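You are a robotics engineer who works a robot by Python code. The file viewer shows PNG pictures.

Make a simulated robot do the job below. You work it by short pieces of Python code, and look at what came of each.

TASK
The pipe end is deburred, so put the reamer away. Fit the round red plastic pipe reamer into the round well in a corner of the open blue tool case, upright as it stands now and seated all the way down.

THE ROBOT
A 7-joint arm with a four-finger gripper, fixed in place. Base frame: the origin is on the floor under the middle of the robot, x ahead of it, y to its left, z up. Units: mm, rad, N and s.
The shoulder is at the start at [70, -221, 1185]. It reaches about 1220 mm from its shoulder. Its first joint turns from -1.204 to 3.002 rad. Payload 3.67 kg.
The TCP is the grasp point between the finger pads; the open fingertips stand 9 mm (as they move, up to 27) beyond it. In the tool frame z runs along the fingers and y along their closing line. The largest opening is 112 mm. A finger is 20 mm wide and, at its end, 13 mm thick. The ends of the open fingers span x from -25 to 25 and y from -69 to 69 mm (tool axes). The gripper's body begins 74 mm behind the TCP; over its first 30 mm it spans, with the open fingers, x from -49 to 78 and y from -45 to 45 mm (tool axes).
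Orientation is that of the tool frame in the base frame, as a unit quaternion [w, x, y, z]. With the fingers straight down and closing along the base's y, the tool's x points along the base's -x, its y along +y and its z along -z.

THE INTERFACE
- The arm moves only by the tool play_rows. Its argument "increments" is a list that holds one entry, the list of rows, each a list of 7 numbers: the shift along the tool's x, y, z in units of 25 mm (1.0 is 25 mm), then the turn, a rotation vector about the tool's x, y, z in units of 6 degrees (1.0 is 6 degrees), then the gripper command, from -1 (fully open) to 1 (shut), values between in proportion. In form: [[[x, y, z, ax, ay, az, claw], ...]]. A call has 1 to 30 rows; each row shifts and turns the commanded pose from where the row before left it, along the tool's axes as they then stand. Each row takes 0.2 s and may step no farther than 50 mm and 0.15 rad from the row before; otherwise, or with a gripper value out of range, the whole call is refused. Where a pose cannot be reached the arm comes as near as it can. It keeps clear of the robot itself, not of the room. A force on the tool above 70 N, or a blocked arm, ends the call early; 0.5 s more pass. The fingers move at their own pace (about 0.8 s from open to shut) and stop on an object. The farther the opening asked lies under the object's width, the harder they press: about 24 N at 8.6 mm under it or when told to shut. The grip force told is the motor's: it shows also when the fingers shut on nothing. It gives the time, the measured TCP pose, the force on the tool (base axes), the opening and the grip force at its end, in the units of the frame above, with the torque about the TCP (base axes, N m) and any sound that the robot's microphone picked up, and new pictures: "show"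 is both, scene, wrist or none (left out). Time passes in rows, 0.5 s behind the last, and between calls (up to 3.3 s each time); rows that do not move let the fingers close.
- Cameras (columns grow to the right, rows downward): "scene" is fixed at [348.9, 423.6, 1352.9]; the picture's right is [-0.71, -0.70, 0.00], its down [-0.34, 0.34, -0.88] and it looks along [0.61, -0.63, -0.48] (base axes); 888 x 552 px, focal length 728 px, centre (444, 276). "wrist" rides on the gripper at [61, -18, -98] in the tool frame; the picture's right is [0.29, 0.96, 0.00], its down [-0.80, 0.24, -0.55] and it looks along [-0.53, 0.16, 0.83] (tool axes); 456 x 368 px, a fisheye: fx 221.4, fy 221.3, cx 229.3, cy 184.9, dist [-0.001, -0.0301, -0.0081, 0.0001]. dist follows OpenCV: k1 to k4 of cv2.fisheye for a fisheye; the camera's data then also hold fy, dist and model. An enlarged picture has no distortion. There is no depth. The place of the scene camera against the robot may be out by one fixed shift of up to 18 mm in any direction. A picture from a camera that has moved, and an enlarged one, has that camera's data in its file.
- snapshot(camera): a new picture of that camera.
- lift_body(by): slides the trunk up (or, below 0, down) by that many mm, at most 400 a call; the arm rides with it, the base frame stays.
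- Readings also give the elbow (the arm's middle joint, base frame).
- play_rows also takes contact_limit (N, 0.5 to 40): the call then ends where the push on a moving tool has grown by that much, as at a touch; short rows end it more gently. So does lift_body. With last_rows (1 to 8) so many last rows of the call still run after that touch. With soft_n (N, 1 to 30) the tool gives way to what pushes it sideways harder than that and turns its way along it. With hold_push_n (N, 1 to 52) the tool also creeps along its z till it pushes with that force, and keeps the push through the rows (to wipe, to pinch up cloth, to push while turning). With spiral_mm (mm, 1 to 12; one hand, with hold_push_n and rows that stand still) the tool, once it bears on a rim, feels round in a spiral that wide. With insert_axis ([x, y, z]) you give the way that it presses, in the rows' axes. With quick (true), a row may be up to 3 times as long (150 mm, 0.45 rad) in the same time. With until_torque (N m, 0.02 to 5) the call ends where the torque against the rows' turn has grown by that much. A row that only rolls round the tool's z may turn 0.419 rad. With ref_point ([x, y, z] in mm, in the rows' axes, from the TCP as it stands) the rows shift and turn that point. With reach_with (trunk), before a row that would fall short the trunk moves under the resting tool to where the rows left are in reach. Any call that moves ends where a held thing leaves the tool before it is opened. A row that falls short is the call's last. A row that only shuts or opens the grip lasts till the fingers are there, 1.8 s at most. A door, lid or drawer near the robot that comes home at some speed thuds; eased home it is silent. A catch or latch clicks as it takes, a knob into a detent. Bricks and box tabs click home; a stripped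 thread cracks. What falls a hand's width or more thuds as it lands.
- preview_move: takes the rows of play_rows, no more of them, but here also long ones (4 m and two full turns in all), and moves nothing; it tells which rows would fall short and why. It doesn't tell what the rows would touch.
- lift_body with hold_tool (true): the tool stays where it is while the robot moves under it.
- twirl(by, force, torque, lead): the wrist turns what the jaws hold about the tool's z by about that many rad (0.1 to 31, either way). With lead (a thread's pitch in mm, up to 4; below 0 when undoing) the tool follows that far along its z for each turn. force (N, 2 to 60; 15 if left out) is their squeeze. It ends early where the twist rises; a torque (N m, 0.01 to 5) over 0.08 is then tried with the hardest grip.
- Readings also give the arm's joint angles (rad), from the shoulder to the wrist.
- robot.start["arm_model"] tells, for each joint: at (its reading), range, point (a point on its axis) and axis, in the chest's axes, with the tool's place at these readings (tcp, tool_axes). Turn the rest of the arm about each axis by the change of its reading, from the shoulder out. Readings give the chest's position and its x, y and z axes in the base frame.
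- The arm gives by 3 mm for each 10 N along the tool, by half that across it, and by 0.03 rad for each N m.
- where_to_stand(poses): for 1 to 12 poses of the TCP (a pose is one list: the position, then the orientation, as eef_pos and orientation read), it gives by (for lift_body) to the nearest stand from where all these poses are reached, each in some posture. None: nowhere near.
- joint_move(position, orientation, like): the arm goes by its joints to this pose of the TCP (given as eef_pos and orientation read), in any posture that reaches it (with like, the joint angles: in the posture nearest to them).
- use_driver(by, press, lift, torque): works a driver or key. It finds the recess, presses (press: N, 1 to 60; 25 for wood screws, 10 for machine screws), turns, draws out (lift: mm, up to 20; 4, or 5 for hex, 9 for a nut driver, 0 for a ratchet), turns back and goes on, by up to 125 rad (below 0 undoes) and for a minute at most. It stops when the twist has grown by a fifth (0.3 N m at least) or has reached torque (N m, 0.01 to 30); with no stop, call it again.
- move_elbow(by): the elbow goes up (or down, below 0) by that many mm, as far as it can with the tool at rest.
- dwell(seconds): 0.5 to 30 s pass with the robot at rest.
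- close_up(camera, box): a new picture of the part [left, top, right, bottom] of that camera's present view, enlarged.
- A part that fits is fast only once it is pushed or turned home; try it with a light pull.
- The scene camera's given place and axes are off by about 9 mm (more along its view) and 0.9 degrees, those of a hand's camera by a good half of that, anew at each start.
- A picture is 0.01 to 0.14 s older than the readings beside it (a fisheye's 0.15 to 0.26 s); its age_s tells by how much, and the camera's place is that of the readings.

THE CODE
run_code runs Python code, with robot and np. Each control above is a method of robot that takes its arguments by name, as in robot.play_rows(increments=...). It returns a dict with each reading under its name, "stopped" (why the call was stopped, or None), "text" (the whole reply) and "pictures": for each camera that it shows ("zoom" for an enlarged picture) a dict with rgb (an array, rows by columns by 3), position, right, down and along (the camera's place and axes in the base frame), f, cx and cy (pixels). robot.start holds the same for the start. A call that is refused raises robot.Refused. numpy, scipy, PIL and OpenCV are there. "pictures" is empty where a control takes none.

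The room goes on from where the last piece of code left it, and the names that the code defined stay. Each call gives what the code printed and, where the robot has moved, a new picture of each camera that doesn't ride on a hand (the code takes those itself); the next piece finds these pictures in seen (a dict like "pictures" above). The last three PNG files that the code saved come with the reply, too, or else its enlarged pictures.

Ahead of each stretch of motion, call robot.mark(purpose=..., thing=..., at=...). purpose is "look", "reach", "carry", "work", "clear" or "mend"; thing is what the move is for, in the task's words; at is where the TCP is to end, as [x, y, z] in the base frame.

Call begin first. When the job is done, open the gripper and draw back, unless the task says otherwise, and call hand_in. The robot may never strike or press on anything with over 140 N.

Request:
begin()

```text
The code runs in /workdir/runs/start0.
clock: 0.0
eef_pos: [581.6, -660.5, 1120.7]
orientation: [0.001, -0.001, 1.0, 0.0]
force: [-0.2, 0.9, 0.0]
moment: [-0.01, -0.04, -0.02]
gripper_width: 111.9
gripper_force: 0.0
joint angles: [2.812, 0.408, -0.572, 1.765, -0.183, -0.883, -0.56]
elbow: [252.7, -446.7, 1618.2]
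trunk travel left (down, up): [-633.0, 207.0]
chest position: [-0.8, -1.1, 1183.7]
chest axes: [[1.0, -0.0002, -0.0002], [0.0002, 1.0, 0.0006], [0.0002, -0.0006, 1.0]]
at 0 s; pictures: scene
```

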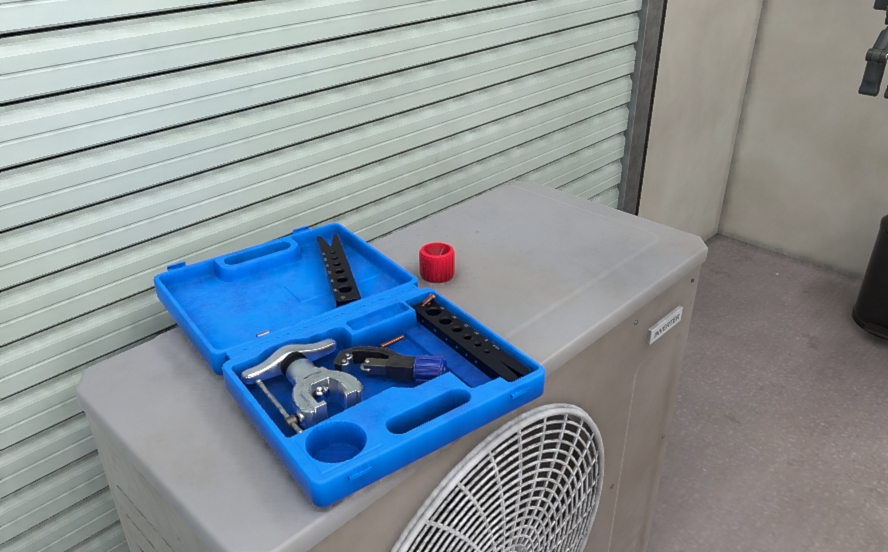

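```python
from PIL import Image
s=robot.start
print({k:v for k,v in s.items() if k not in('pictures','text')})
for k,p in s['pictures'].items():
    print(k,{a:b for a,b in p.items() if a!='rgb'})
z1=robot.close_up(camera='scene',box=[392,222,482,302])
z2=robot.close_up(camera='scene',box=[270,390,410,510])
w=robot.snapshot(camera='wrist')
for n,z in (('z1',z1),('z2',z2),('w',w)):
    for k,p in z['pictures'].items():
        print(n,k,p['rgb'].shape,{a:b for a,b in p.items() if a!='rgb'})
        Image.fromarray(p['rgb']).save(n+'.png')
```

```text
{'stopped': None, 'clock': 0.0, 'eef_pos': [581.6, -660.5, 1120.7], 'orientation': [0.001, -0.001, 1.0, 0.0], 'force': [-0.2, 0.9, 0.0], 'moment': [-0.01, -0.04, -0.02], 'gripper_width': 111.9, 'gripper_force': 0.0, 'joint angles': [2.812, 0.408, -0.572, 1.765, -0.183, -0.883, -0.56], 'elbow': [252.7, -446.7, 1618.2], 'trunk travel left (down, up)': [-633.0, 207.0], 'chest position': [-0.8, -1.1, 1183.7], 'chest axes': [[1.0, -0.0002, -0.0002], [0.0002, 1.0, 0.0006], [0.0002, -0.0006, 1.0]], 'arm_model': {'at': [2.81173, 0.40858, -0.57194, 1.76523, -0.18291, -0.88349, -0.55973], 'range': [[-1.15192, 2.96706], [-0.40143, 2.56563], [-2.56563, 2.56563], [0.03491, 2.51327], [-2.86234, 2.86234], [-2.00713, 2.00713], [-3.00197, 3.00197]], 'point': [[69.8, -135.4, 0.2], [69.8, -220.7, 0.2], [116.1, -282.6, 135.7], [250.8, -445.2, 434.5], [367.2, -526.1, 364.9], [581.0, -660.2, 157.9], [581.0, -660.3, 102.9]], 'axis': [[0.0, -1.0, 0.0006], [0.9462, -0.0002, -0.3237], [0.297, -0.3967, 0.8685], [0.6202, 0.7717, 0.1404], [0.655, -0.411, -0.6341], [-0.5314, -0.8472, 0.0003], [0.0003, -0.0005, -1.0]], 'slides': [False, False, False, False, False, False, False], 'tcp': [581.0, -660.4, -63.6], 'tool_axes': [[-1.0, 0.0005, -0.0003], [0.0005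, 1.0, -0.0005], [0.0003, -0.0005, -1.0]]}}
scene {'position': array([ 348.9,  423.6, 1352.9]), 'right': array([-0.7132, -0.7009,  0.    ]), 'down': array([-0.3365,  0.3424, -0.8772]), 'along': array([ 0.6149, -0.6257, -0.4801]), 'f': 727.7, 'cx': 444.0, 'cy': 276.0, 'age_s': 0.042}
wrist {'position': array([ 520.6, -678.8, 1219.6]), 'right': array([-2.880e-01,  9.576e-01,  3.000e-04]), 'down': array([0.7974, 0.2397, 0.5539]), 'along': array([ 0.5303,  0.1597, -0.8326]), 'f': 221.4, 'cx': 229.3, 'cy': 184.9, 'fy': 221.3, 'dist': array([-0.001 , -0.0301, -0.0081,  0.0001]), 'model': 'fisheye', 'age_s': 0.19}
z1 zoom (552, 888, 3) {'position': array([ 348.9,  423.6, 1352.9]), 'right': array([-0.7132, -0.7009,  0.    ]), 'down': array([-0.3365,  0.3424, -0.8772]), 'along': array([ 0.6149, -0.6257, -0.4801]), 'f': 5021.1, 'cx': 492.3, 'cy': 372.6, 'age_s': 0.042}
z2 zoom (552, 888, 3) {'position': array([ 348.9,  423.6, 1352.9]), 'right': array([-0.7132, -0.7009,  0.    ]), 'down': array([-0.3365,  0.3424, -0.8772]), 'along': array([ 0.6149, -0.6257, -0.4801]), 'f': 3347.4, 'cx': 922.4, 'cy': -524.4, 'age_s': 0.042}
w wrist (368, 456, 3) {'position': array([ 520.6, -678.8, 1219.6]), 'right': array([-2.880e-01,  9.576e-01,  3.000e-04]), 'down': array([0.7974, 0.2397, 0.5539]), 'along': array([ 0.5303,  0.1597, -0.8326]), 'f': 221.4, 'cx': 229.3, 'cy': 184.9, 'fy': 221.3, 'dist': array([-0.001 , -0.0301, -0.0081,  0.0001]), 'model': 'fisheye', 'age_s': 0.19}
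at 0 s; pictures: z1.png, z2.png, w.png
```

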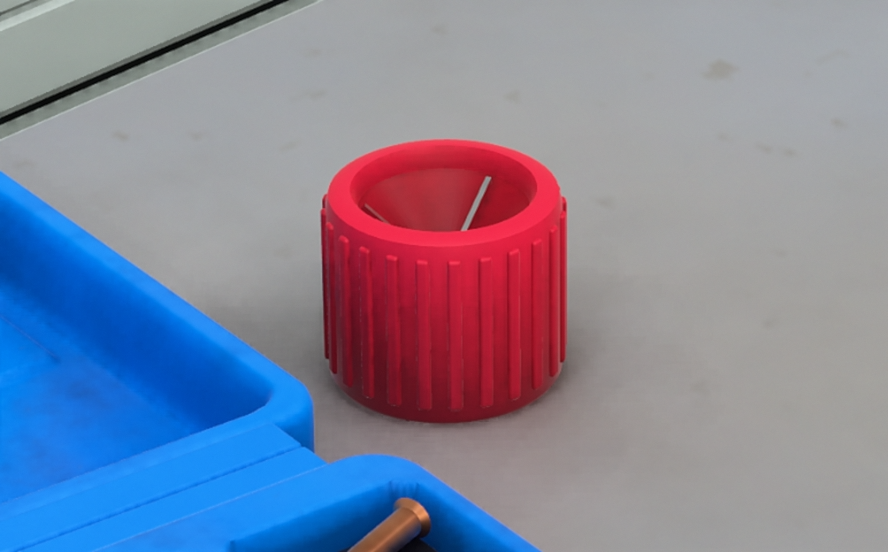

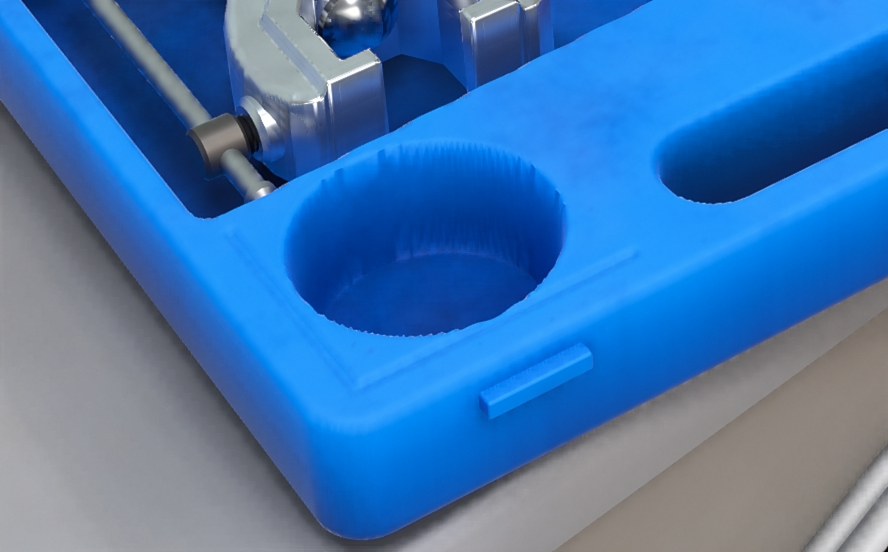

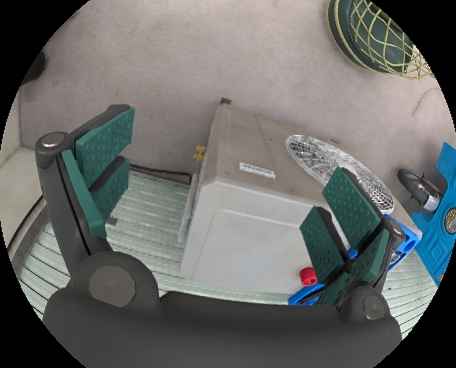

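```python
import cv2
def ray(p,u,v):
    if p.get('model')=='fisheye':
        K=np.array([[p['f'],0,p['cx']],[0,p['fy'],p['cy']],[0,0,1]])
        x,y=cv2.fisheye.undistortPoints(np.array([[[u,v]]],float),K,np.array(p['dist']))[0,0]
    else:
        x,y=(u-p['cx'])/p['f'],(v-p['cy'])/p['f']
    d=np.array(p['right'])*x+np.array(p['down'])*y+np.array(p['along'])
    return np.array(p['position'],float),d/np.linalg.norm(d)
def proj(p,P):
    P=np.atleast_2d(np.array(P,float))-np.array(p['position'])
    c=np.stack([P@p['right'],P@p['down'],P@p['along']],1)
    if p.get('model')=='fisheye':
        K=np.array([[p['f'],0,p['cx']],[0,p['fy'],p['cy']],[0,0,1]])
        return cv2.fisheye.projectPoints(c.reshape(-1,1,3),np.zeros(3),np.zeros(3),K,np.array(p['dist']))[0].reshape(-1,2)
    return np.stack([p['cx']+p['f']*c[:,0]/c[:,2],p['cy']+p['f']*c[:,1]/c[:,2]],1)
def tri(rays):
    A=np.zeros((3,3));b=np.zeros(3)
    for o,d in rays:
        M=np.eye(3)-np.outer(d,d);A+=M;b+=M@o
    X=np.linalg.solve(A,b)
    return X,[float(np.linalg.norm(np.cross(X-o,d))) for o,d in rays]
def onz(p,u,v,z):
    o,d=ray(p,u,v);return o+d*(z-o[2])/d[2]
S=s['pictures']['scene'];W0=w['pictures']['wrist']
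Z1=z1['pictures']['zoom'];Z2=z2['pictures']['zoom']
print(tri([ray(S,437,249),ray(W0,309,280)]))
z3=robot.close_up(camera='wrist',box=[270,240,350,310]);Z3=z3['pictures']['zoom']
Image.fromarray(Z3['rgb']).save('z3.png')
z4=robot.close_up(camera='wrist',box=[160,80,440,320]);Z4=z4['pictures']['zoom']
Image.fromarray(Z4['rgb']).save('z4.png')
print({a:b for a,b in Z3.items() if a!='rgb'},Z3['rgb'].shape)
```

```text
(array([1030.40664223, -258.10408737,  865.66732001]), [5.172097084521343, 5.172097084521514])
{'position': array([ 520.6, -678.8, 1219.6]), 'right': array([-2.880e-01,  9.576e-01,  3.000e-04]), 'down': array([0.7974, 0.2397, 0.5539]), 'along': array([ 0.5303,  0.1597, -0.8326]), 'f': 876.0, 'cx': -166.7, 'cy': -207.7, 'age_s': 0.19} (456, 456, 3)
at 0 s; pictures: z3.png, z4.png
```

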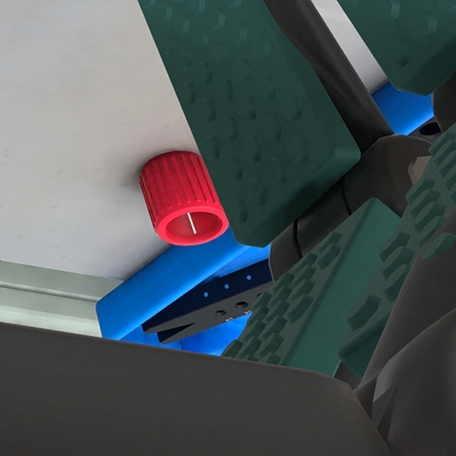

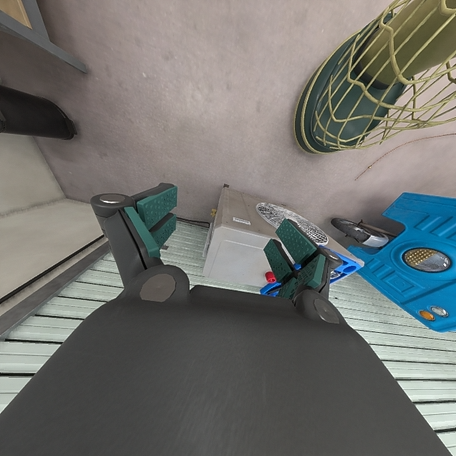

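```python
X,e=tri([ray(Z1,443.5,188),ray(Z3,193,226)]);print(X,e)
d=(X-S['position'])@S['along'];print('depth',d,'dia',(567-321)/Z1['f']*d,'top dia',(560-328)/Z1['f']*d)
# bottom front
for h in (40,42,44,46,48,50):
    c=X-np.array([0,0,h]); dirv=(S['position']-c);dirv[2]=0;dirv/=np.linalg.norm(dirv)
    print(h,proj(Z1,c+dirv*24)-proj(Z1,X)+[443.5,188])
for z in (830,840,850,860,870):
    c=onz(Z2,425,241,z);print(z,c,np.linalg.norm(onz(Z2,285,255,z)-onz(Z2,566,224,z)),np.linalg.norm(onz(Z2,432,145,z)-onz(Z2,418,337,z)))
zt=X[2]-44
for n,uv in dict(a=(80,385),b=(515,180),c=(705,245),d=(290,545)).items(): print(n,onz(S,*uv,zt))
for n,uv in dict(a=(322,485),b=(543,368),c=(432,290),d=(224,368),e=(155,275),f=(335,224),g=(416,278)).items(): print(n,onz(S,*uv,zt+30))
print(robot.where_to_stand(poses=[[1030,-258,850,0,0,1,0],[780,100,870,0,0,1,0]]))
```

```text
[1030.03318133 -255.71066073  869.50808866] [1.9619263985028568, 1.9619263985026507]
depth 1075.9499302502873 dia 52.7142822970207 top dia 49.7142824914992
40 [[444.54849129 405.58053419]]
42 [[444.58779901 413.73758373]]
44 [[444.62703658 421.88007519]]
46 [[444.66620419 430.00804751]]
48 [[444.70530201 438.12153949]]
50 [[444.74433025 446.22058979]]
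830 [843.5744119   83.08494686 830.        ] 64.02299997917835 65.0346704855348
840 [834.11420131  89.59699607 840.        ] 62.798616732301745 63.79093993503691
850 [824.65399071  96.10904528 850.        ] 61.57423348542523 62.54720938453901
860 [815.19378012 102.62109449 860.        ] 60.349850238548655 61.303478834041194
870 [805.73356953 109.1331437  870.        ] 59.1254669916719 60.0597482835433
a [1143.44113749  230.56424525  825.50808866]
b [1202.42812307 -646.38168395  825.50808866]
c [ 793.74515178 -638.58301129  825.50808866]
d [769.46974262 193.59281139 825.50808866]
a [782.27758118 145.11982897 855.50808866]
b [ 748.94270115 -146.81433188  855.50808866]
c [ 969.60586222 -184.4628366   855.50808866]
d [1012.06666656  111.77174126  855.50808866]
e [1282.21253102   62.35172983  855.50808866]
f [1237.55999363 -226.03540002  855.50808866]
g [1010.0990752  -192.62648093  855.50808866]
{'stopped': None, 'text': 'by: None', 'by': None, 'pictures': {}}
at 0 s; pictures: scene
```

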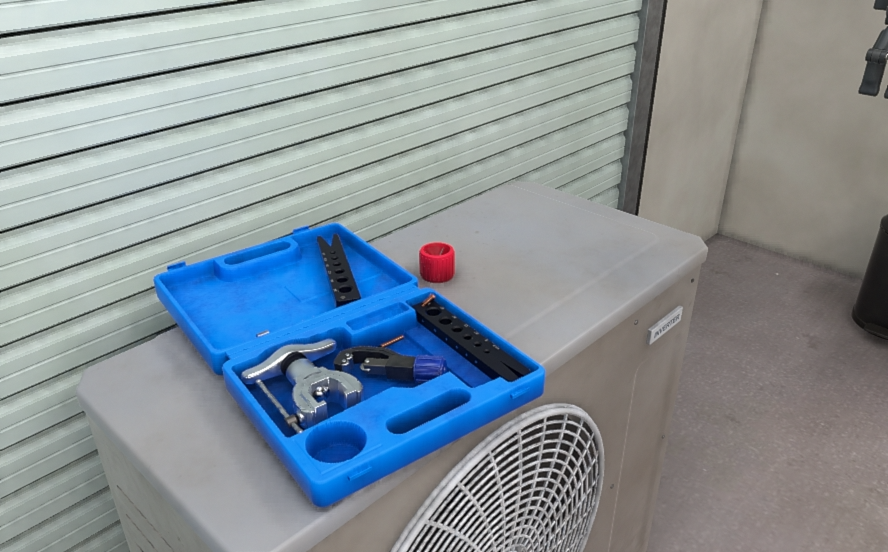

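```python
from scipy.spatial.transform import Rotation as Rot
def q2R(q): return Rot.from_quat([q[1],q[2],q[3],q[0]])
def R2q(R):
    x,y,z,w_=R.as_quat();return [float(w_),float(x),float(y),float(z)]
Rd=q2R([0,0,1,0])
def ori(yaw,tilt):
    # tilt>0: fingers point away from robot (turn about closing line)
    return Rot.from_euler('z',yaw,degrees=True)*Rot.from_euler('y',-tilt,degrees=True)*Rd
print(ori(0,20).as_matrix())
for tilt in (0,10,20,30,40):
  for yaw in (-30,0,30):
    q=R2q(ori(yaw,tilt))
    print(tilt,yaw,[robot.where_to_stand(poses=[list(p)+q])['by'] for p in ([1030,-256,858],[1030,-256,950],[815,102,865],[815,102,950])])
```

```text
[[-0.93969262  0.          0.34202014]
 [ 0.          1.          0.        ]
 [-0.34202014  0.         -0.93969262]]
0 -30 [None, None, 0.0, 0.0]
0 0 [None, None, 0.0, 0.0]
0 30 [None, None, 0.0, 0.0]
10 -30 [0.0, 0.0, 0.0, 0.0]
10 0 [0.0, 0.0, 0.0, 0.0]
10 30 [0.0, 0.0, 0.0, 0.0]
20 -30 [0.0, 0.0, 0.0, 0.0]
20 0 [0.0, 0.0, 0.0, 0.0]
20 30 [0.0, 0.0, 0.0, 0.0]
30 -30 [-100.0, 0.0, 0.0, 0.0]
30 0 [-100.0, 0.0, -100.0, 0.0]
30 30 [-100.0, 0.0, 0.0, 0.0]
40 -30 [-100.0, 0.0, -300.0, -200.0]
40 0 [-100.0, 0.0, 100.0, 200.0]
40 30 [-100.0, 0.0, 0.0, 0.0]
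at 0 s; pictures: scene
```

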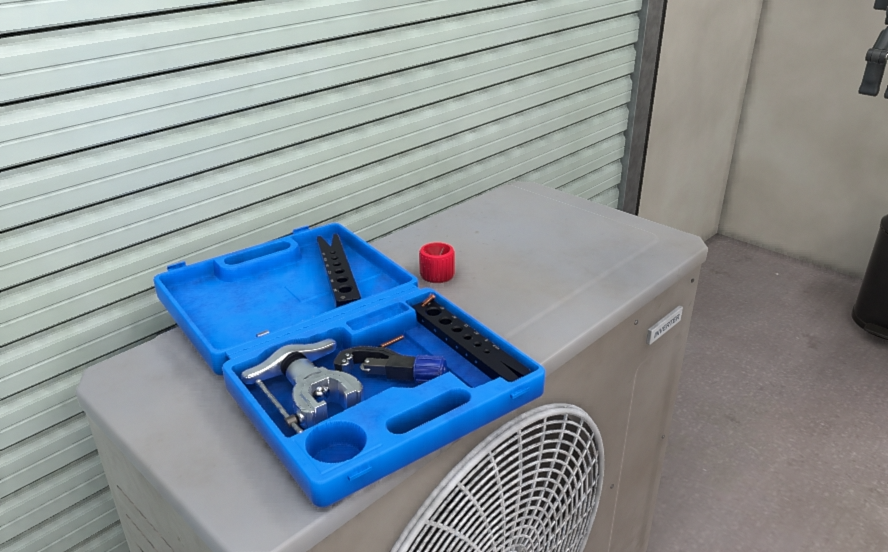

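```python
cur={'p':np.array(s['eef_pos'],float),'R':q2R(s['orientation']),'g':-1.0}
def gcmd(wd): return float(np.clip(1-2*wd/112,-1,1))
def rows_from(poses,p0=None,R0=None):
    p=cur['p'] if p0 is None else p0;R=cur['R'] if R0 is None else R0;rows=[]
    for (pn,Rn,g) in poses:
        dp=R.inv().apply(np.array(pn)-p)/25;dr=(R.inv()*Rn).as_rotvec()/np.radians(6)
        rows.append([*map(float,dp),*map(float,dr),float(g)]);p,R=np.array(pn,float),Rn
    return rows
def path(ctrl,R1,g1,n,p0=None,R0=None,g0=None):
    from math import comb
    p0=cur['p'] if p0 is None else p0;R0=cur['R'] if R0 is None else R0;g0=cur['g'] if g0 is None else g0
    C=[np.array(p0,float)]+[np.array(c,float) for c in ctrl];m=len(C)-1;rv=(R0.inv()*R1).as_rotvec();out=[]
    for i in range(1,n+1):
        t=i/n;t=t*t*(3-2*t)
        out.append((sum(comb(m,k)*t**k*(1-t)**(m-k)*C[k] for k in range(m+1)),R0*Rot.from_rotvec(rv*t),g0+(g1-g0)*t))
    return out
for tilt in (0,2,4,6,8,10):
    R1=ori(0,tilt)
    P=path([[800,-330,1080],[1025,-256,950]],R1,gcmd(76),22)
    P+=path([[1030,-256,880]],R1,gcmd(76),6,P[-1][0],R1,gcmd(76))
    r=robot.preview_move(increments=[rows_from(P)])
    print(tilt,r['text'],robot.where_to_stand(poses=[[1030,-256,880]+R2q(R1)])['by'])
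```

```text
0 every row is in reach None
2 every row is in reach None
4 every row is in reach 0.0
6 every row is in reach 0.0
8 every row is in reach 0.0
10 every row is in reach 0.0
at 0 s; pictures: scene
```

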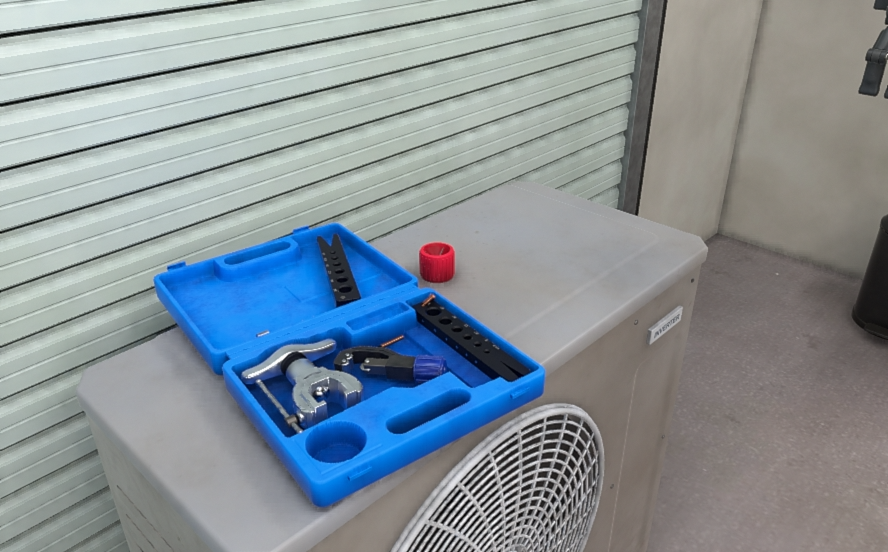

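```python
for x in (1035,1040,1045,1050,1060):
    R1=ori(0,0)
    P=path([[800,-330,1080],[x,-256,950]],R1,gcmd(76),22)
    P+=path([[x,-256,872]],R1,gcmd(76),6,P[-1][0],R1,gcmd(76))
    r=robot.preview_move(increments=[rows_from(P)])
    print(x,r['text'])
z5=robot.close_up(camera='scene',box=[340,200,520,340]);Z5=z5['pictures']['zoom']
Image.fromarray(Z5['rgb']).save('z5.png')
```

```text
1035 every row is in reach
1040 every row is in reach
1045 every row is in reach
1050 every row is in reach
1060 every row is in reach
at 0 s; pictures: scene, z5.png
```

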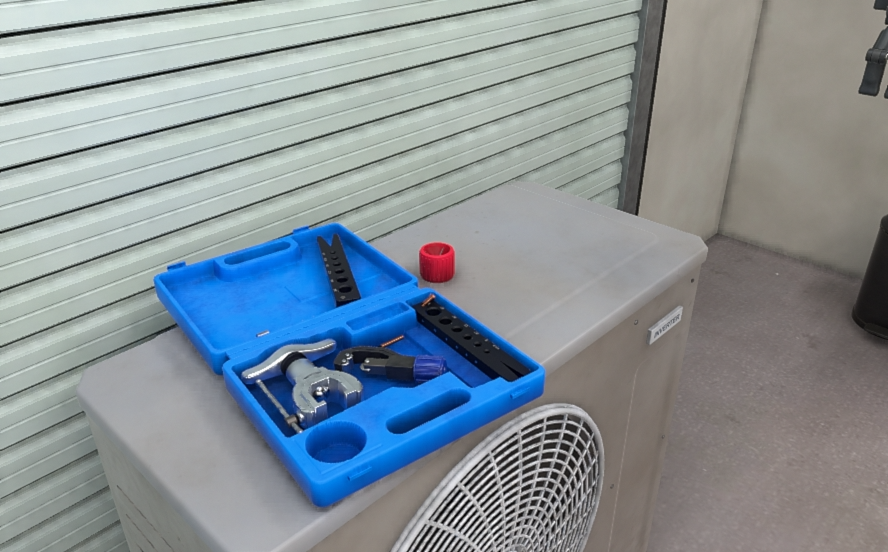

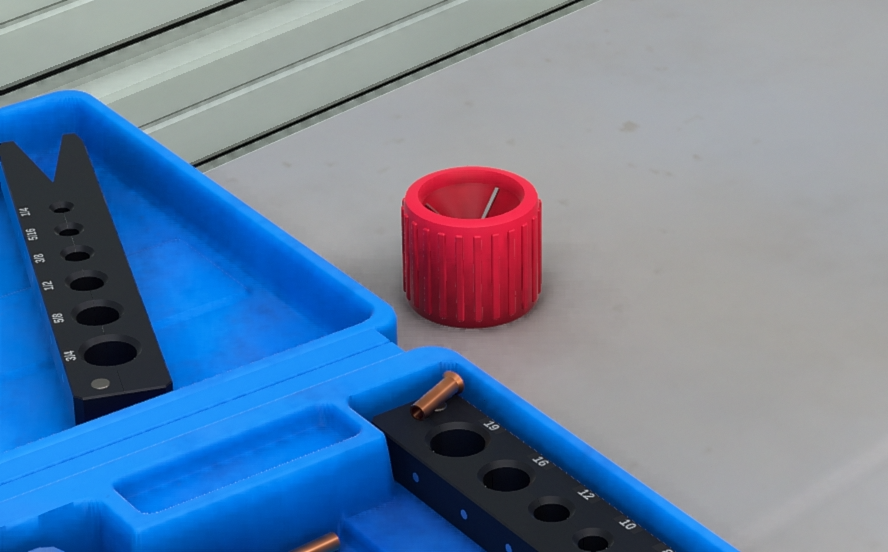

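```python
def play(P,**kw):
    rows=rows_from(P)
    print('max step',max(np.linalg.norm(r[:3])*25 for r in rows))
    r=robot.play_rows(increments=[rows],**kw)
    if r['stopped'] is None:
        cur.update(p=np.array(P[-1][0],float),R=P[-1][1],g=P[-1][2])
    else:
        cur.update(p=np.array(r['eef_pos'],float),R=q2R(r['orientation']),g=P[-1][2])
    print(r['text']);return r
def save(p,n,scale=1):
    im=Image.fromarray(p['rgb'])
    if scale!=1: im=im.resize((im.width*scale,im.height*scale),Image.BICUBIC)
    im.save(n)
R1=ori(0,0)
robot.mark(purpose='reach',thing='red pipe reamer',at=[1028,-256,945])
r1=play(path([[1000,-280,1075],[1028,-256,945]],R1,gcmd(76),24),show='both')
W1=r1['pictures']['wrist'];S1=r1['pictures']['scene'];save(W1,'w1.png',2)
Z6=robot.close_up(camera='scene',box=[350,150,520,300])['pictures']['zoom'];save(Z6,'z6.png')
```

```text
max step 48.03414193084331
clock: 5.2
eef_pos: [1027.7, -259.0, 942.9]
orientation: [-0.003, 0.003, 1.0, 0.003]
force: [0.0, -0.2, 0.7]
moment: [-0.02, -0.03, 0.0]
gripper_width: 77.1
gripper_force: 0.1
joint angles: [1.899, 0.012, -0.082, 0.728, 0.082, -1.178, -0.065]
elbow: [573.0, -229.5, 1317.8]
joints allow a turn about the tool's z of: [3.316, -3.142]
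trunk travel left (down, up): [-633.0, 207.0]
chest position: [-0.6, -0.8, 1183.7]
chest axes: [[1.0, 0.0, -0.0003], [0.0, 1.0, 0.0003], [0.0003, -0.0003, 1.0]]
at 5 s; pictures: scene, w1.png, z6.png
```

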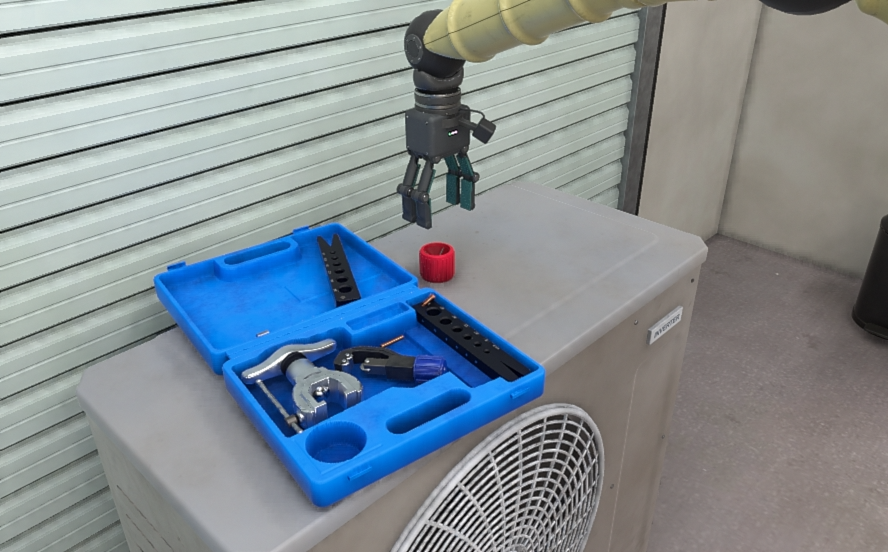

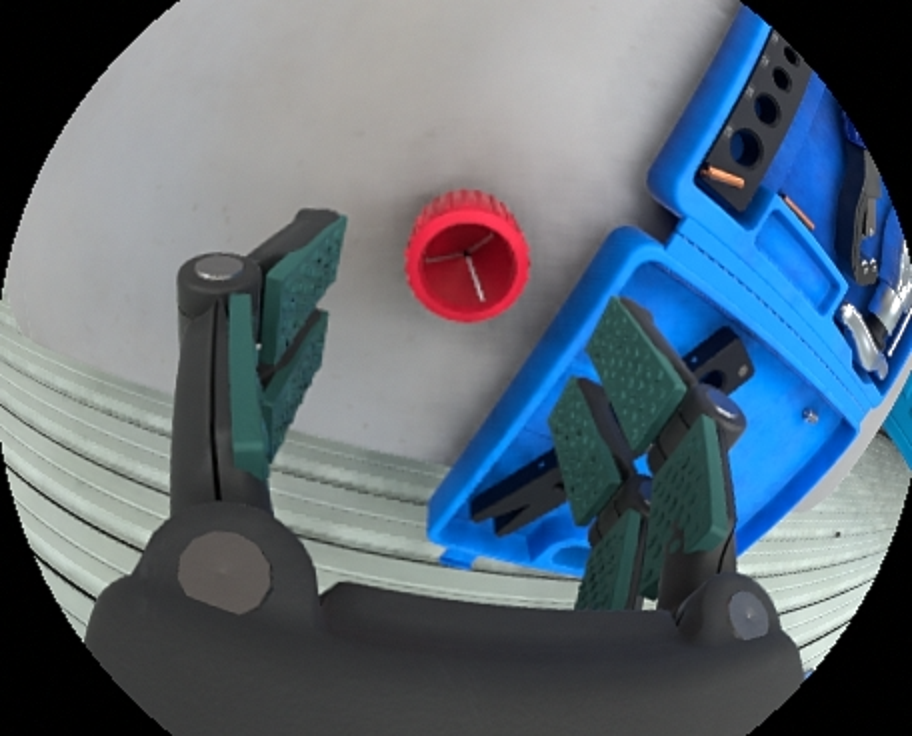

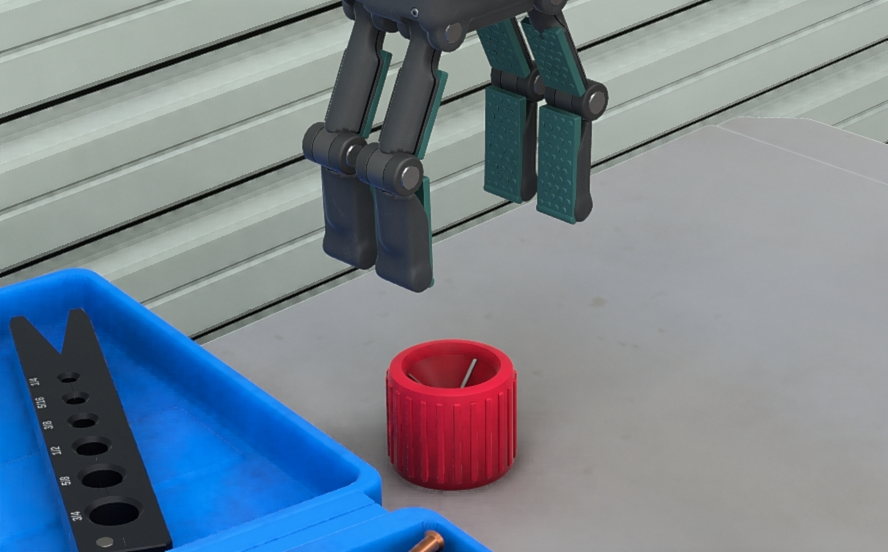

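```python
rr=robot.snapshot(camera='wrist');print(rr['text']);W1b=rr['pictures']['wrist']
print(W1['position'],W1b['position'])
Z7=robot.close_up(camera='wrist',box=[190,85,280,175])['pictures']['zoom'];save(Z7,'z7.png',2)
Z8=robot.close_up(camera='wrist',box=[130,70,340,260])['pictures']['zoom'];save(Z8,'z8.png',2)
Z9=robot.close_up(camera='scene',box=[390,160,490,240])['pictures']['zoom'];save(Z9,'z9.png')
for Z in (Z7,Z8,Z9): print({a:b for a,b in Z.items() if a!='rgb'})
```

```text
taken
[ 969.5 -276.1 1042.1] [ 969.5 -276.1 1042.1]
{'position': array([ 969.5, -276.1, 1042.1]), 'right': array([-0.2827,  0.9592,  0.0044]), 'down': array([0.8017, 0.2337, 0.5502]), 'along': array([ 0.5267,  0.1591, -0.8351]), 'f': 1011.7, 'cx': 198.5, 'cy': 501.2, 'age_s': 0.192}
{'position': array([ 969.5, -276.1, 1042.1]), 'right': array([-0.2827,  0.9592,  0.0044]), 'down': array([0.8017, 0.2337, 0.5502]), 'along': array([ 0.5267,  0.1591, -0.8351]), 'f': 393.0, 'cx': 212.8, 'cy': 277.3, 'age_s': 0.192}
{'position': array([ 348.9,  423.6, 1352.9]), 'right': array([-0.7132, -0.7009,  0.    ]), 'down': array([-0.3365,  0.3424, -0.8772]), 'along': array([ 0.6149, -0.6257, -0.4801]), 'f': 5021.1, 'cx': 471.6, 'cy': 800.4, 'age_s': 0.044}
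at 5 s; pictures: z7.png, z8.png, z9.png
```

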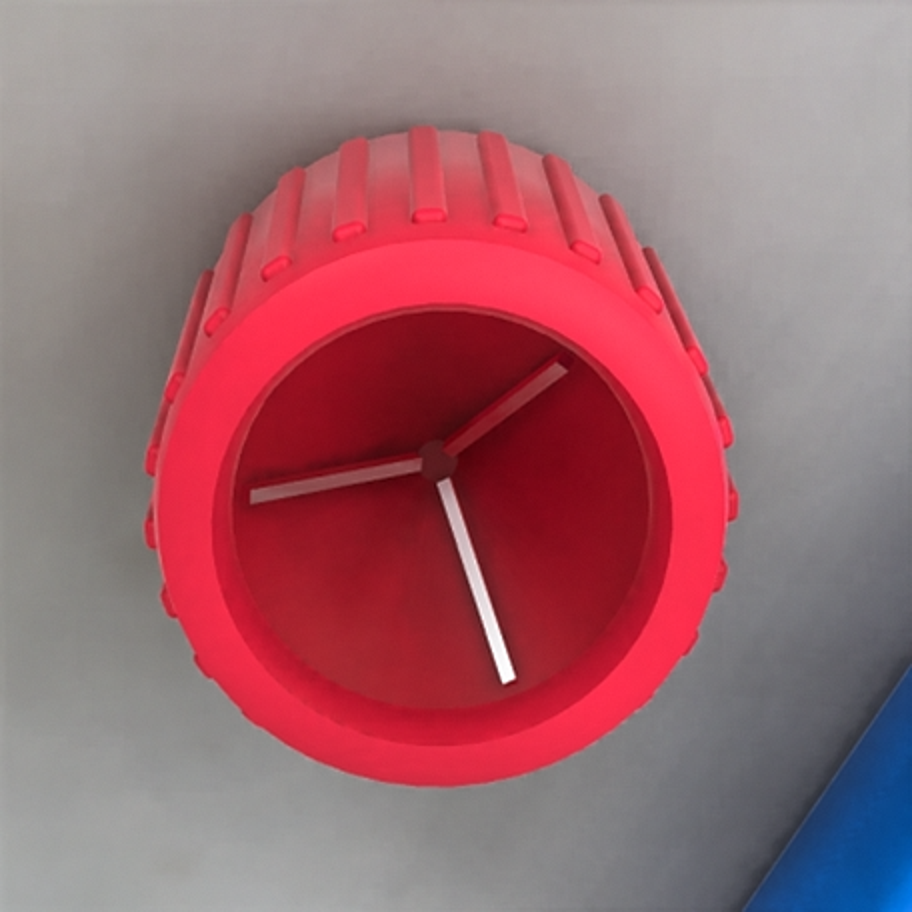

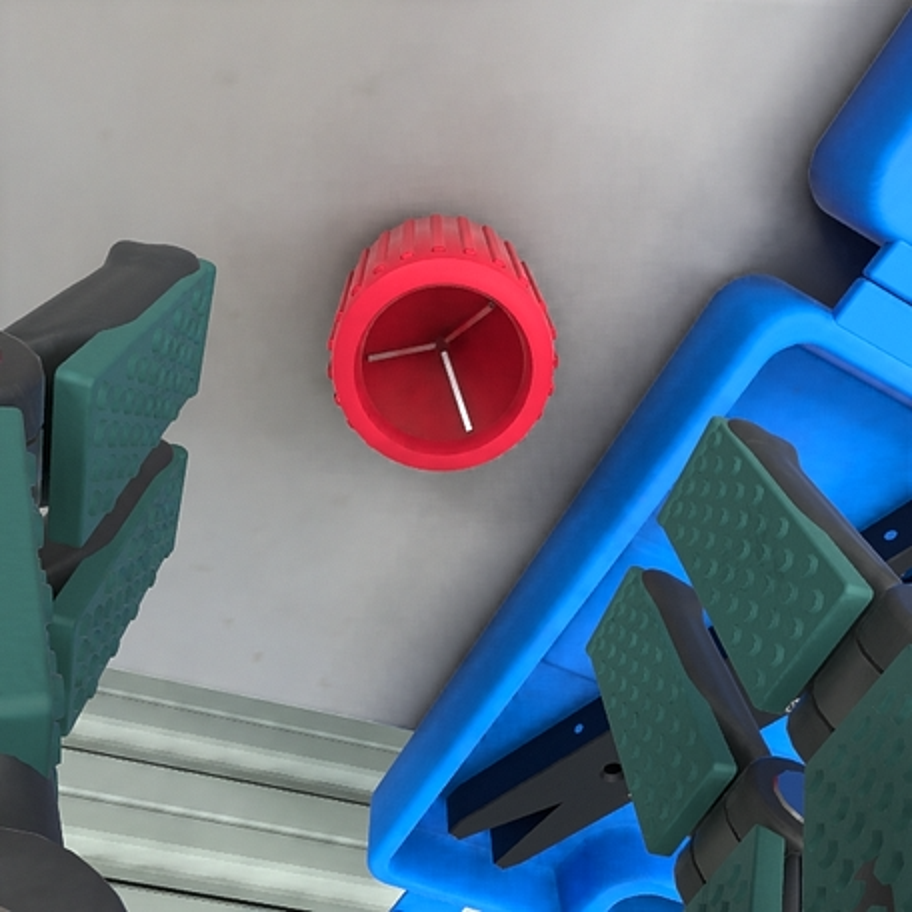

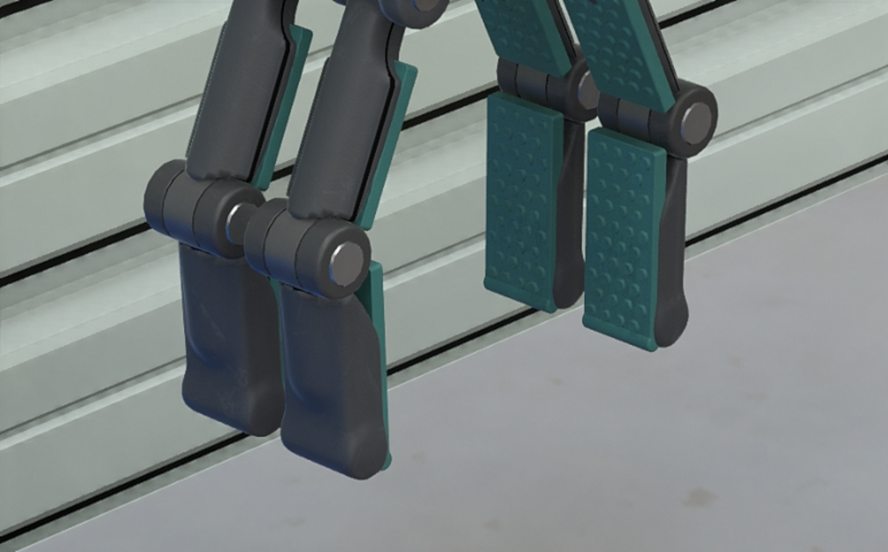

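```python
from scipy.optimize import least_squares
p1=np.array(r1['eef_pos']);Rt1=q2R(r1['orientation'])
tt=lambda X:Rt1.inv().apply(X-p1)
wc={(25,-1):(214,264),(5,-1):(197,392),(-5,-1):(187,450),(-25,-1):(172,550),(25,1):(714,418),(5,1):(657,518),(-5,1):(632,568),(-25,1):(586,648)}
sc={(25,-1):(650,350),(5,-1):(583,323),(-5,-1):(549,311),(-25,-1):(484,286),(25,1):(391,466)}
for k in sc:
    X,e=tri([ray(Z8,wc[k][0]/2,wc[k][1]/2),ray(Z9,*sc[k])]);print(k,tt(X).round(1),np.round(e,1))
# wrist only: offset of the tip pattern in the tool frame
def f(t): return np.concatenate([proj(Z8,p1+Rt1.apply(np.array([k[0],k[1]*38.5,0])+t))[0]-np.array(v)/2 for k,v in wc.items()])
o=least_squares(f,[0,0,20]);print('tips by wrist',o.x,np.abs(o.fun).max())
def circ(p,pts,z):
    P=np.array([onz(p,u,v,z)[:2] for u,v in pts])
    o=least_squares(lambda c:np.linalg.norm(P-c[:2],axis=1)-c[2],[*P.mean(0),25]);return o.x,float(np.std(o.fun))
inn7=np.array([(213,530),(672,520),(440,303),(440,746),(280,372),(603,368),(285,690),(600,686)])/2
inn1=[(350,188),(537,188),(443,145),(443,231)]
for z in (860,865,870,875,880):
    print(z,circ(Z7,inn7,z),circ(Z1,inn1,z))
```

```text
(25, -1) [ 24.3 -37.3  13.9] [0.3 0.3]
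(5, -1) [  5.  -37.   13.4] [0.3 0.3]
(-5, -1) [ -5.4 -37.3  13.8] [0.3 0.3]
(-25, -1) [-25.2 -37.4  13.8] [0.2 0.2]
(25, 1) [24.1 40.  15.3] [0.7 0.7]
tips by wrist [-0.4330307   1.04572229 14.24266627] 2.4360979778730893
860 (array([1033.37487965, -252.01601853,   21.47582293]), 0.0976364494106403) (array([1047.15133042, -271.65273554,   20.77503421]), 0.2782007532837485)
865 (array([1031.62103891, -252.67730303,   20.88615179]), 0.09495560236474022) (array([1040.06823719, -264.60006019,   20.56429132]), 0.2753786721994992)
870 (array([1029.86719817, -253.33858753,   20.29648065]), 0.09227475531889116) (array([1032.98514397, -257.54738485,   20.35354843]), 0.27255659111529074)
875 (array([1028.11335744, -253.99987203,   19.70680951]), 0.08959390827301271) (array([1025.90205074, -250.4947095 ,   20.14280554]), 0.269734510031064)
880 (array([1026.3595167 , -254.66115653,   19.11713837]), 0.0869130612271561) (array([1018.81895751, -243.44203416,   19.93206265]), 0.26691242894685435)
at 5 s; pictures: none, as the robot has not moved
```

```python
im=Image.fromarray(W0['rgb']).crop((20,80,440,320)).resize((1680,960),Image.BICUBIC);im.save('w0b.png')
Z10=robot.close_up(camera='scene',box=[380,130,500,235])['pictures']['zoom'];save(Z10,'z10.png',2)
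```

```text
at 5 s; pictures: w0b.png, z10.png
```

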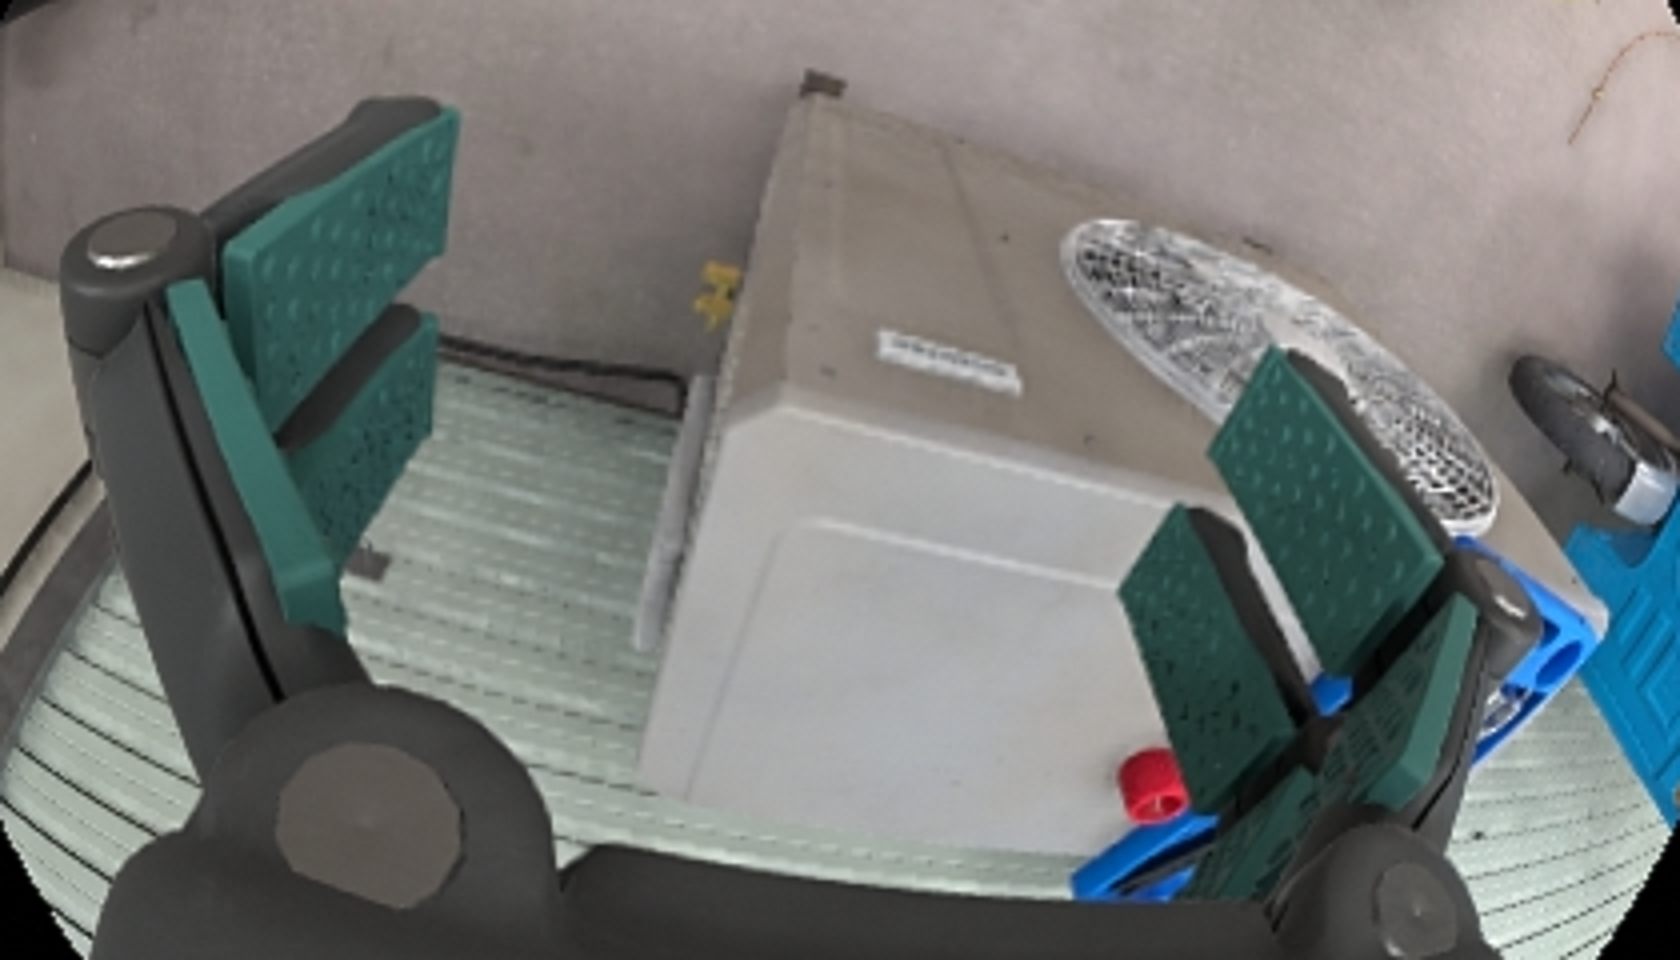

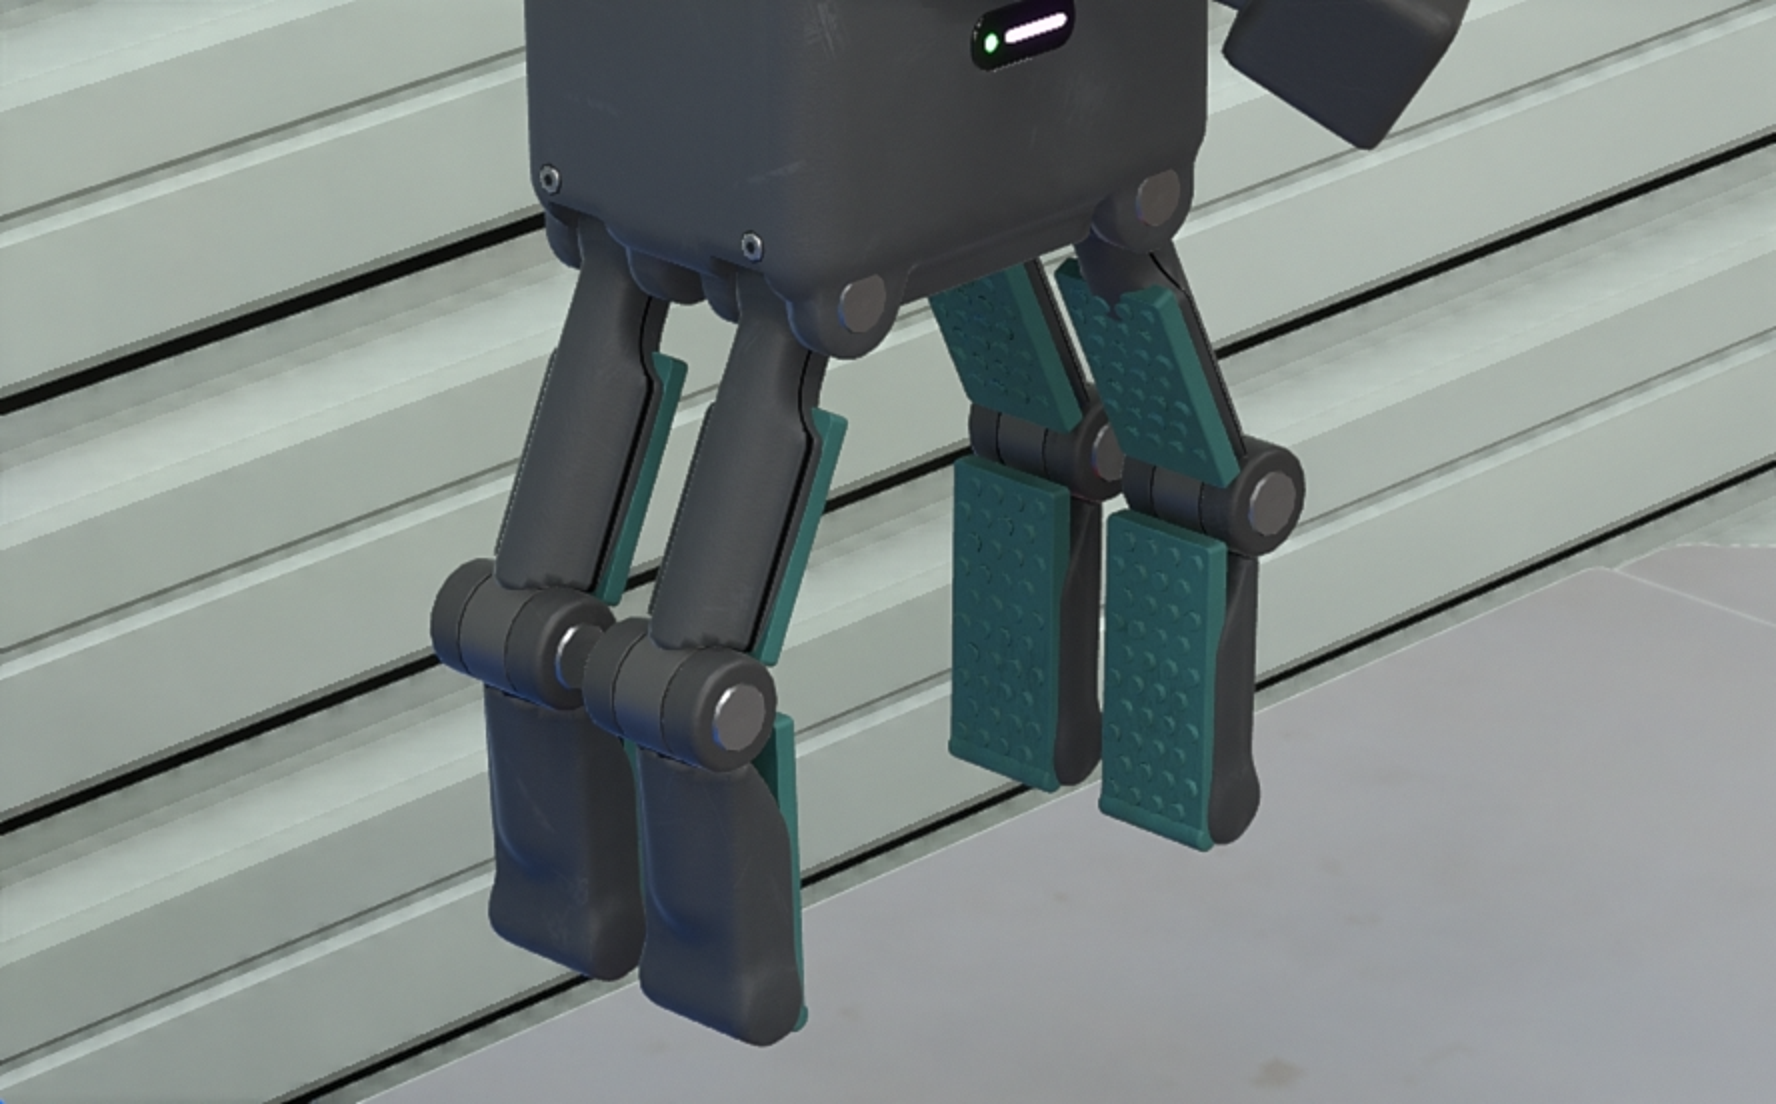

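```python
p0=np.array(s['eef_pos']);Rt0=q2R(s['orientation'])
wc0={(25,-1):(459,112),(5,-1):(445,252),(-5,-1):(438,318),(-25,-1):(432,432),(25,1):(1272,346),(5,1):(1208,455),(-5,1):(1176,503),(-25,1):(1118,590)}
def f(t): return np.concatenate([proj(W0,p0+Rt0.apply(np.array([k[0],k[1]*56,0])+t))[0]-(np.array(v)/4+[20,80]) for k,v in wc0.items()])
o=least_squares(f,[0,0,20]);print('open tips by wrist',o.x,np.abs(o.fun).max())
def onx(p,u,v,x):
    o,d=ray(p,u,v);return o+d*(x-o[0])/d[0]
J=[tt(onx(Z10,u/2,v/2,x)) for u,v,x in [(862,303,996),(741,717,999),(1158,197,996),(1274,504,999)]]
print(np.round(J,1),np.linalg.norm((J[0]-J[1])[1:]),np.linalg.norm((J[2]-J[3])[1:]))
print('well',tri([ray(Z2,425,241),ray(W0,1557/4+20,664/4+80)]))
rim=[(285,255),(566,224),(432,145),(418,337),(320,185),(530,165),(325,318),(530,295)]
for z in (855,860,865):
    c,e=circ(Z2,rim,z);print(z,c,e)
    dirv=c[:2]-S['position'][:2];dirv/=np.linalg.norm(dirv)
    for dep in (26,28,30,32): print('  ',dep,proj(Z2,[*(c[:2]+dirv*(c[2]-1.5)),z-dep]))
```

```text
open tips by wrist [1.76148595 0.00751469 2.25692449] 1.1505974835728239
[[ 32.4  36.6 -84.9]
 [ 29.2  55.4 -33.8]
 [ 32.1 -17.7 -85.9]
 [ 28.6 -45.3 -35.6]] 54.47921110720795 57.39060320250441
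well (array([816.47018615, 102.30803308, 860.18049184]), [1.0518907994220463, 1.0518907994220243])
855 [820.81593109  98.39923285  30.8831391 ] 0.2905649733699324
   26 [[426.22891976 238.34618465]]
   28 [[426.8464859  245.00930913]]
   30 [[427.46251664 251.65586752]]
   32 [[428.07701768 258.28592155]]
860 [816.07686771 101.66495656  30.57300514] 0.287647068435493
   26 [[426.31453931 239.26996219]]
   28 [[426.93816279 245.99844121]]
   30 [[427.56022033 252.71002489]]
   32 [[428.18071784 259.40477677]]
865 [811.33780433 104.93068027  30.26287119] 0.2847291635011139
   26 [[426.40188772 240.21239293]]
   28 [[427.03168849 247.0075208 ]]
   30 [[427.65989189 253.78541414]]
   32 [[428.286504   260.54613841]]
at 5 s; pictures: none, as the robot has not moved
```

```python
for z in (850,858):
    print([onz(Z8,u/2,v/2,z).round(1) for u,v in [(722,287),(650,395),(560,520),(470,650)]])
print(tri([ray(Z8,833/2,313/2),ray(Z1,272,424)]))
```

```text
[array([ 997.2, -193.1,  850. ]), array([1027. , -197.8,  850. ]), array([1068.6, -206.1,  850. ]), array([1121.6, -215.7,  850. ])]
[array([ 996. , -196.5,  858. ]), array([1024.6, -201. ,  858. ]), array([1064.5, -209. ,  858. ]), array([1115.2, -218.2,  858. ])]
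(array([ 993.95408889, -170.50337051,  861.62955953]), [0.4439233253823939, 0.44392332538240736])
at 5 s; pictures: none, as the robot has not moved
```

```python
def sync(r): cur.update(p=np.array(r['eef_pos'],float),R=q2R(r['orientation']))
sync(r1)
G=np.array([1028.8,-254.8,878.0])
robot.mark(purpose='reach',thing='red pipe reamer',at=G.tolist())
r2=play(path([[1028.8,-254.8,920],G],Rd,gcmd(68),8),show='wrist')
Z11=robot.close_up(camera='scene',box=[385,210,490,295])['pictures']['zoom'];save(Z11,'z11.png')
Z12=robot.close_up(camera='wrist',box=[130,70,340,260])['pictures']['zoom'];save(Z12,'z12.png',2)
```

```text
max step 12.57588022270648
clock: 7.3
eef_pos: [1029.1, -254.7, 878.8]
orientation: [0.001, 0.0, 1.0, -0.003]
force: [0.1, 0.3, 1.0]
moment: [-0.01, -0.03, -0.02]
gripper_width: 69.4
gripper_force: 0.1
joint angles: [1.824, 0.005, -0.082, 0.714, 0.079, -1.11, -0.059]
elbow: [582.9, -231.5, 1279.4]
joints allow a turn about the tool's z of: [3.316, -3.142]
trunk travel left (down, up): [-633.0, 207.0]
chest position: [-0.6, -0.8, 1183.7]
chest axes: [[1.0, 0.0, -0.0003], [0.0, 1.0, 0.0003], [0.0003, -0.0003, 1.0]]
at 7 s; pictures: scene, z11.png, z12.png
```

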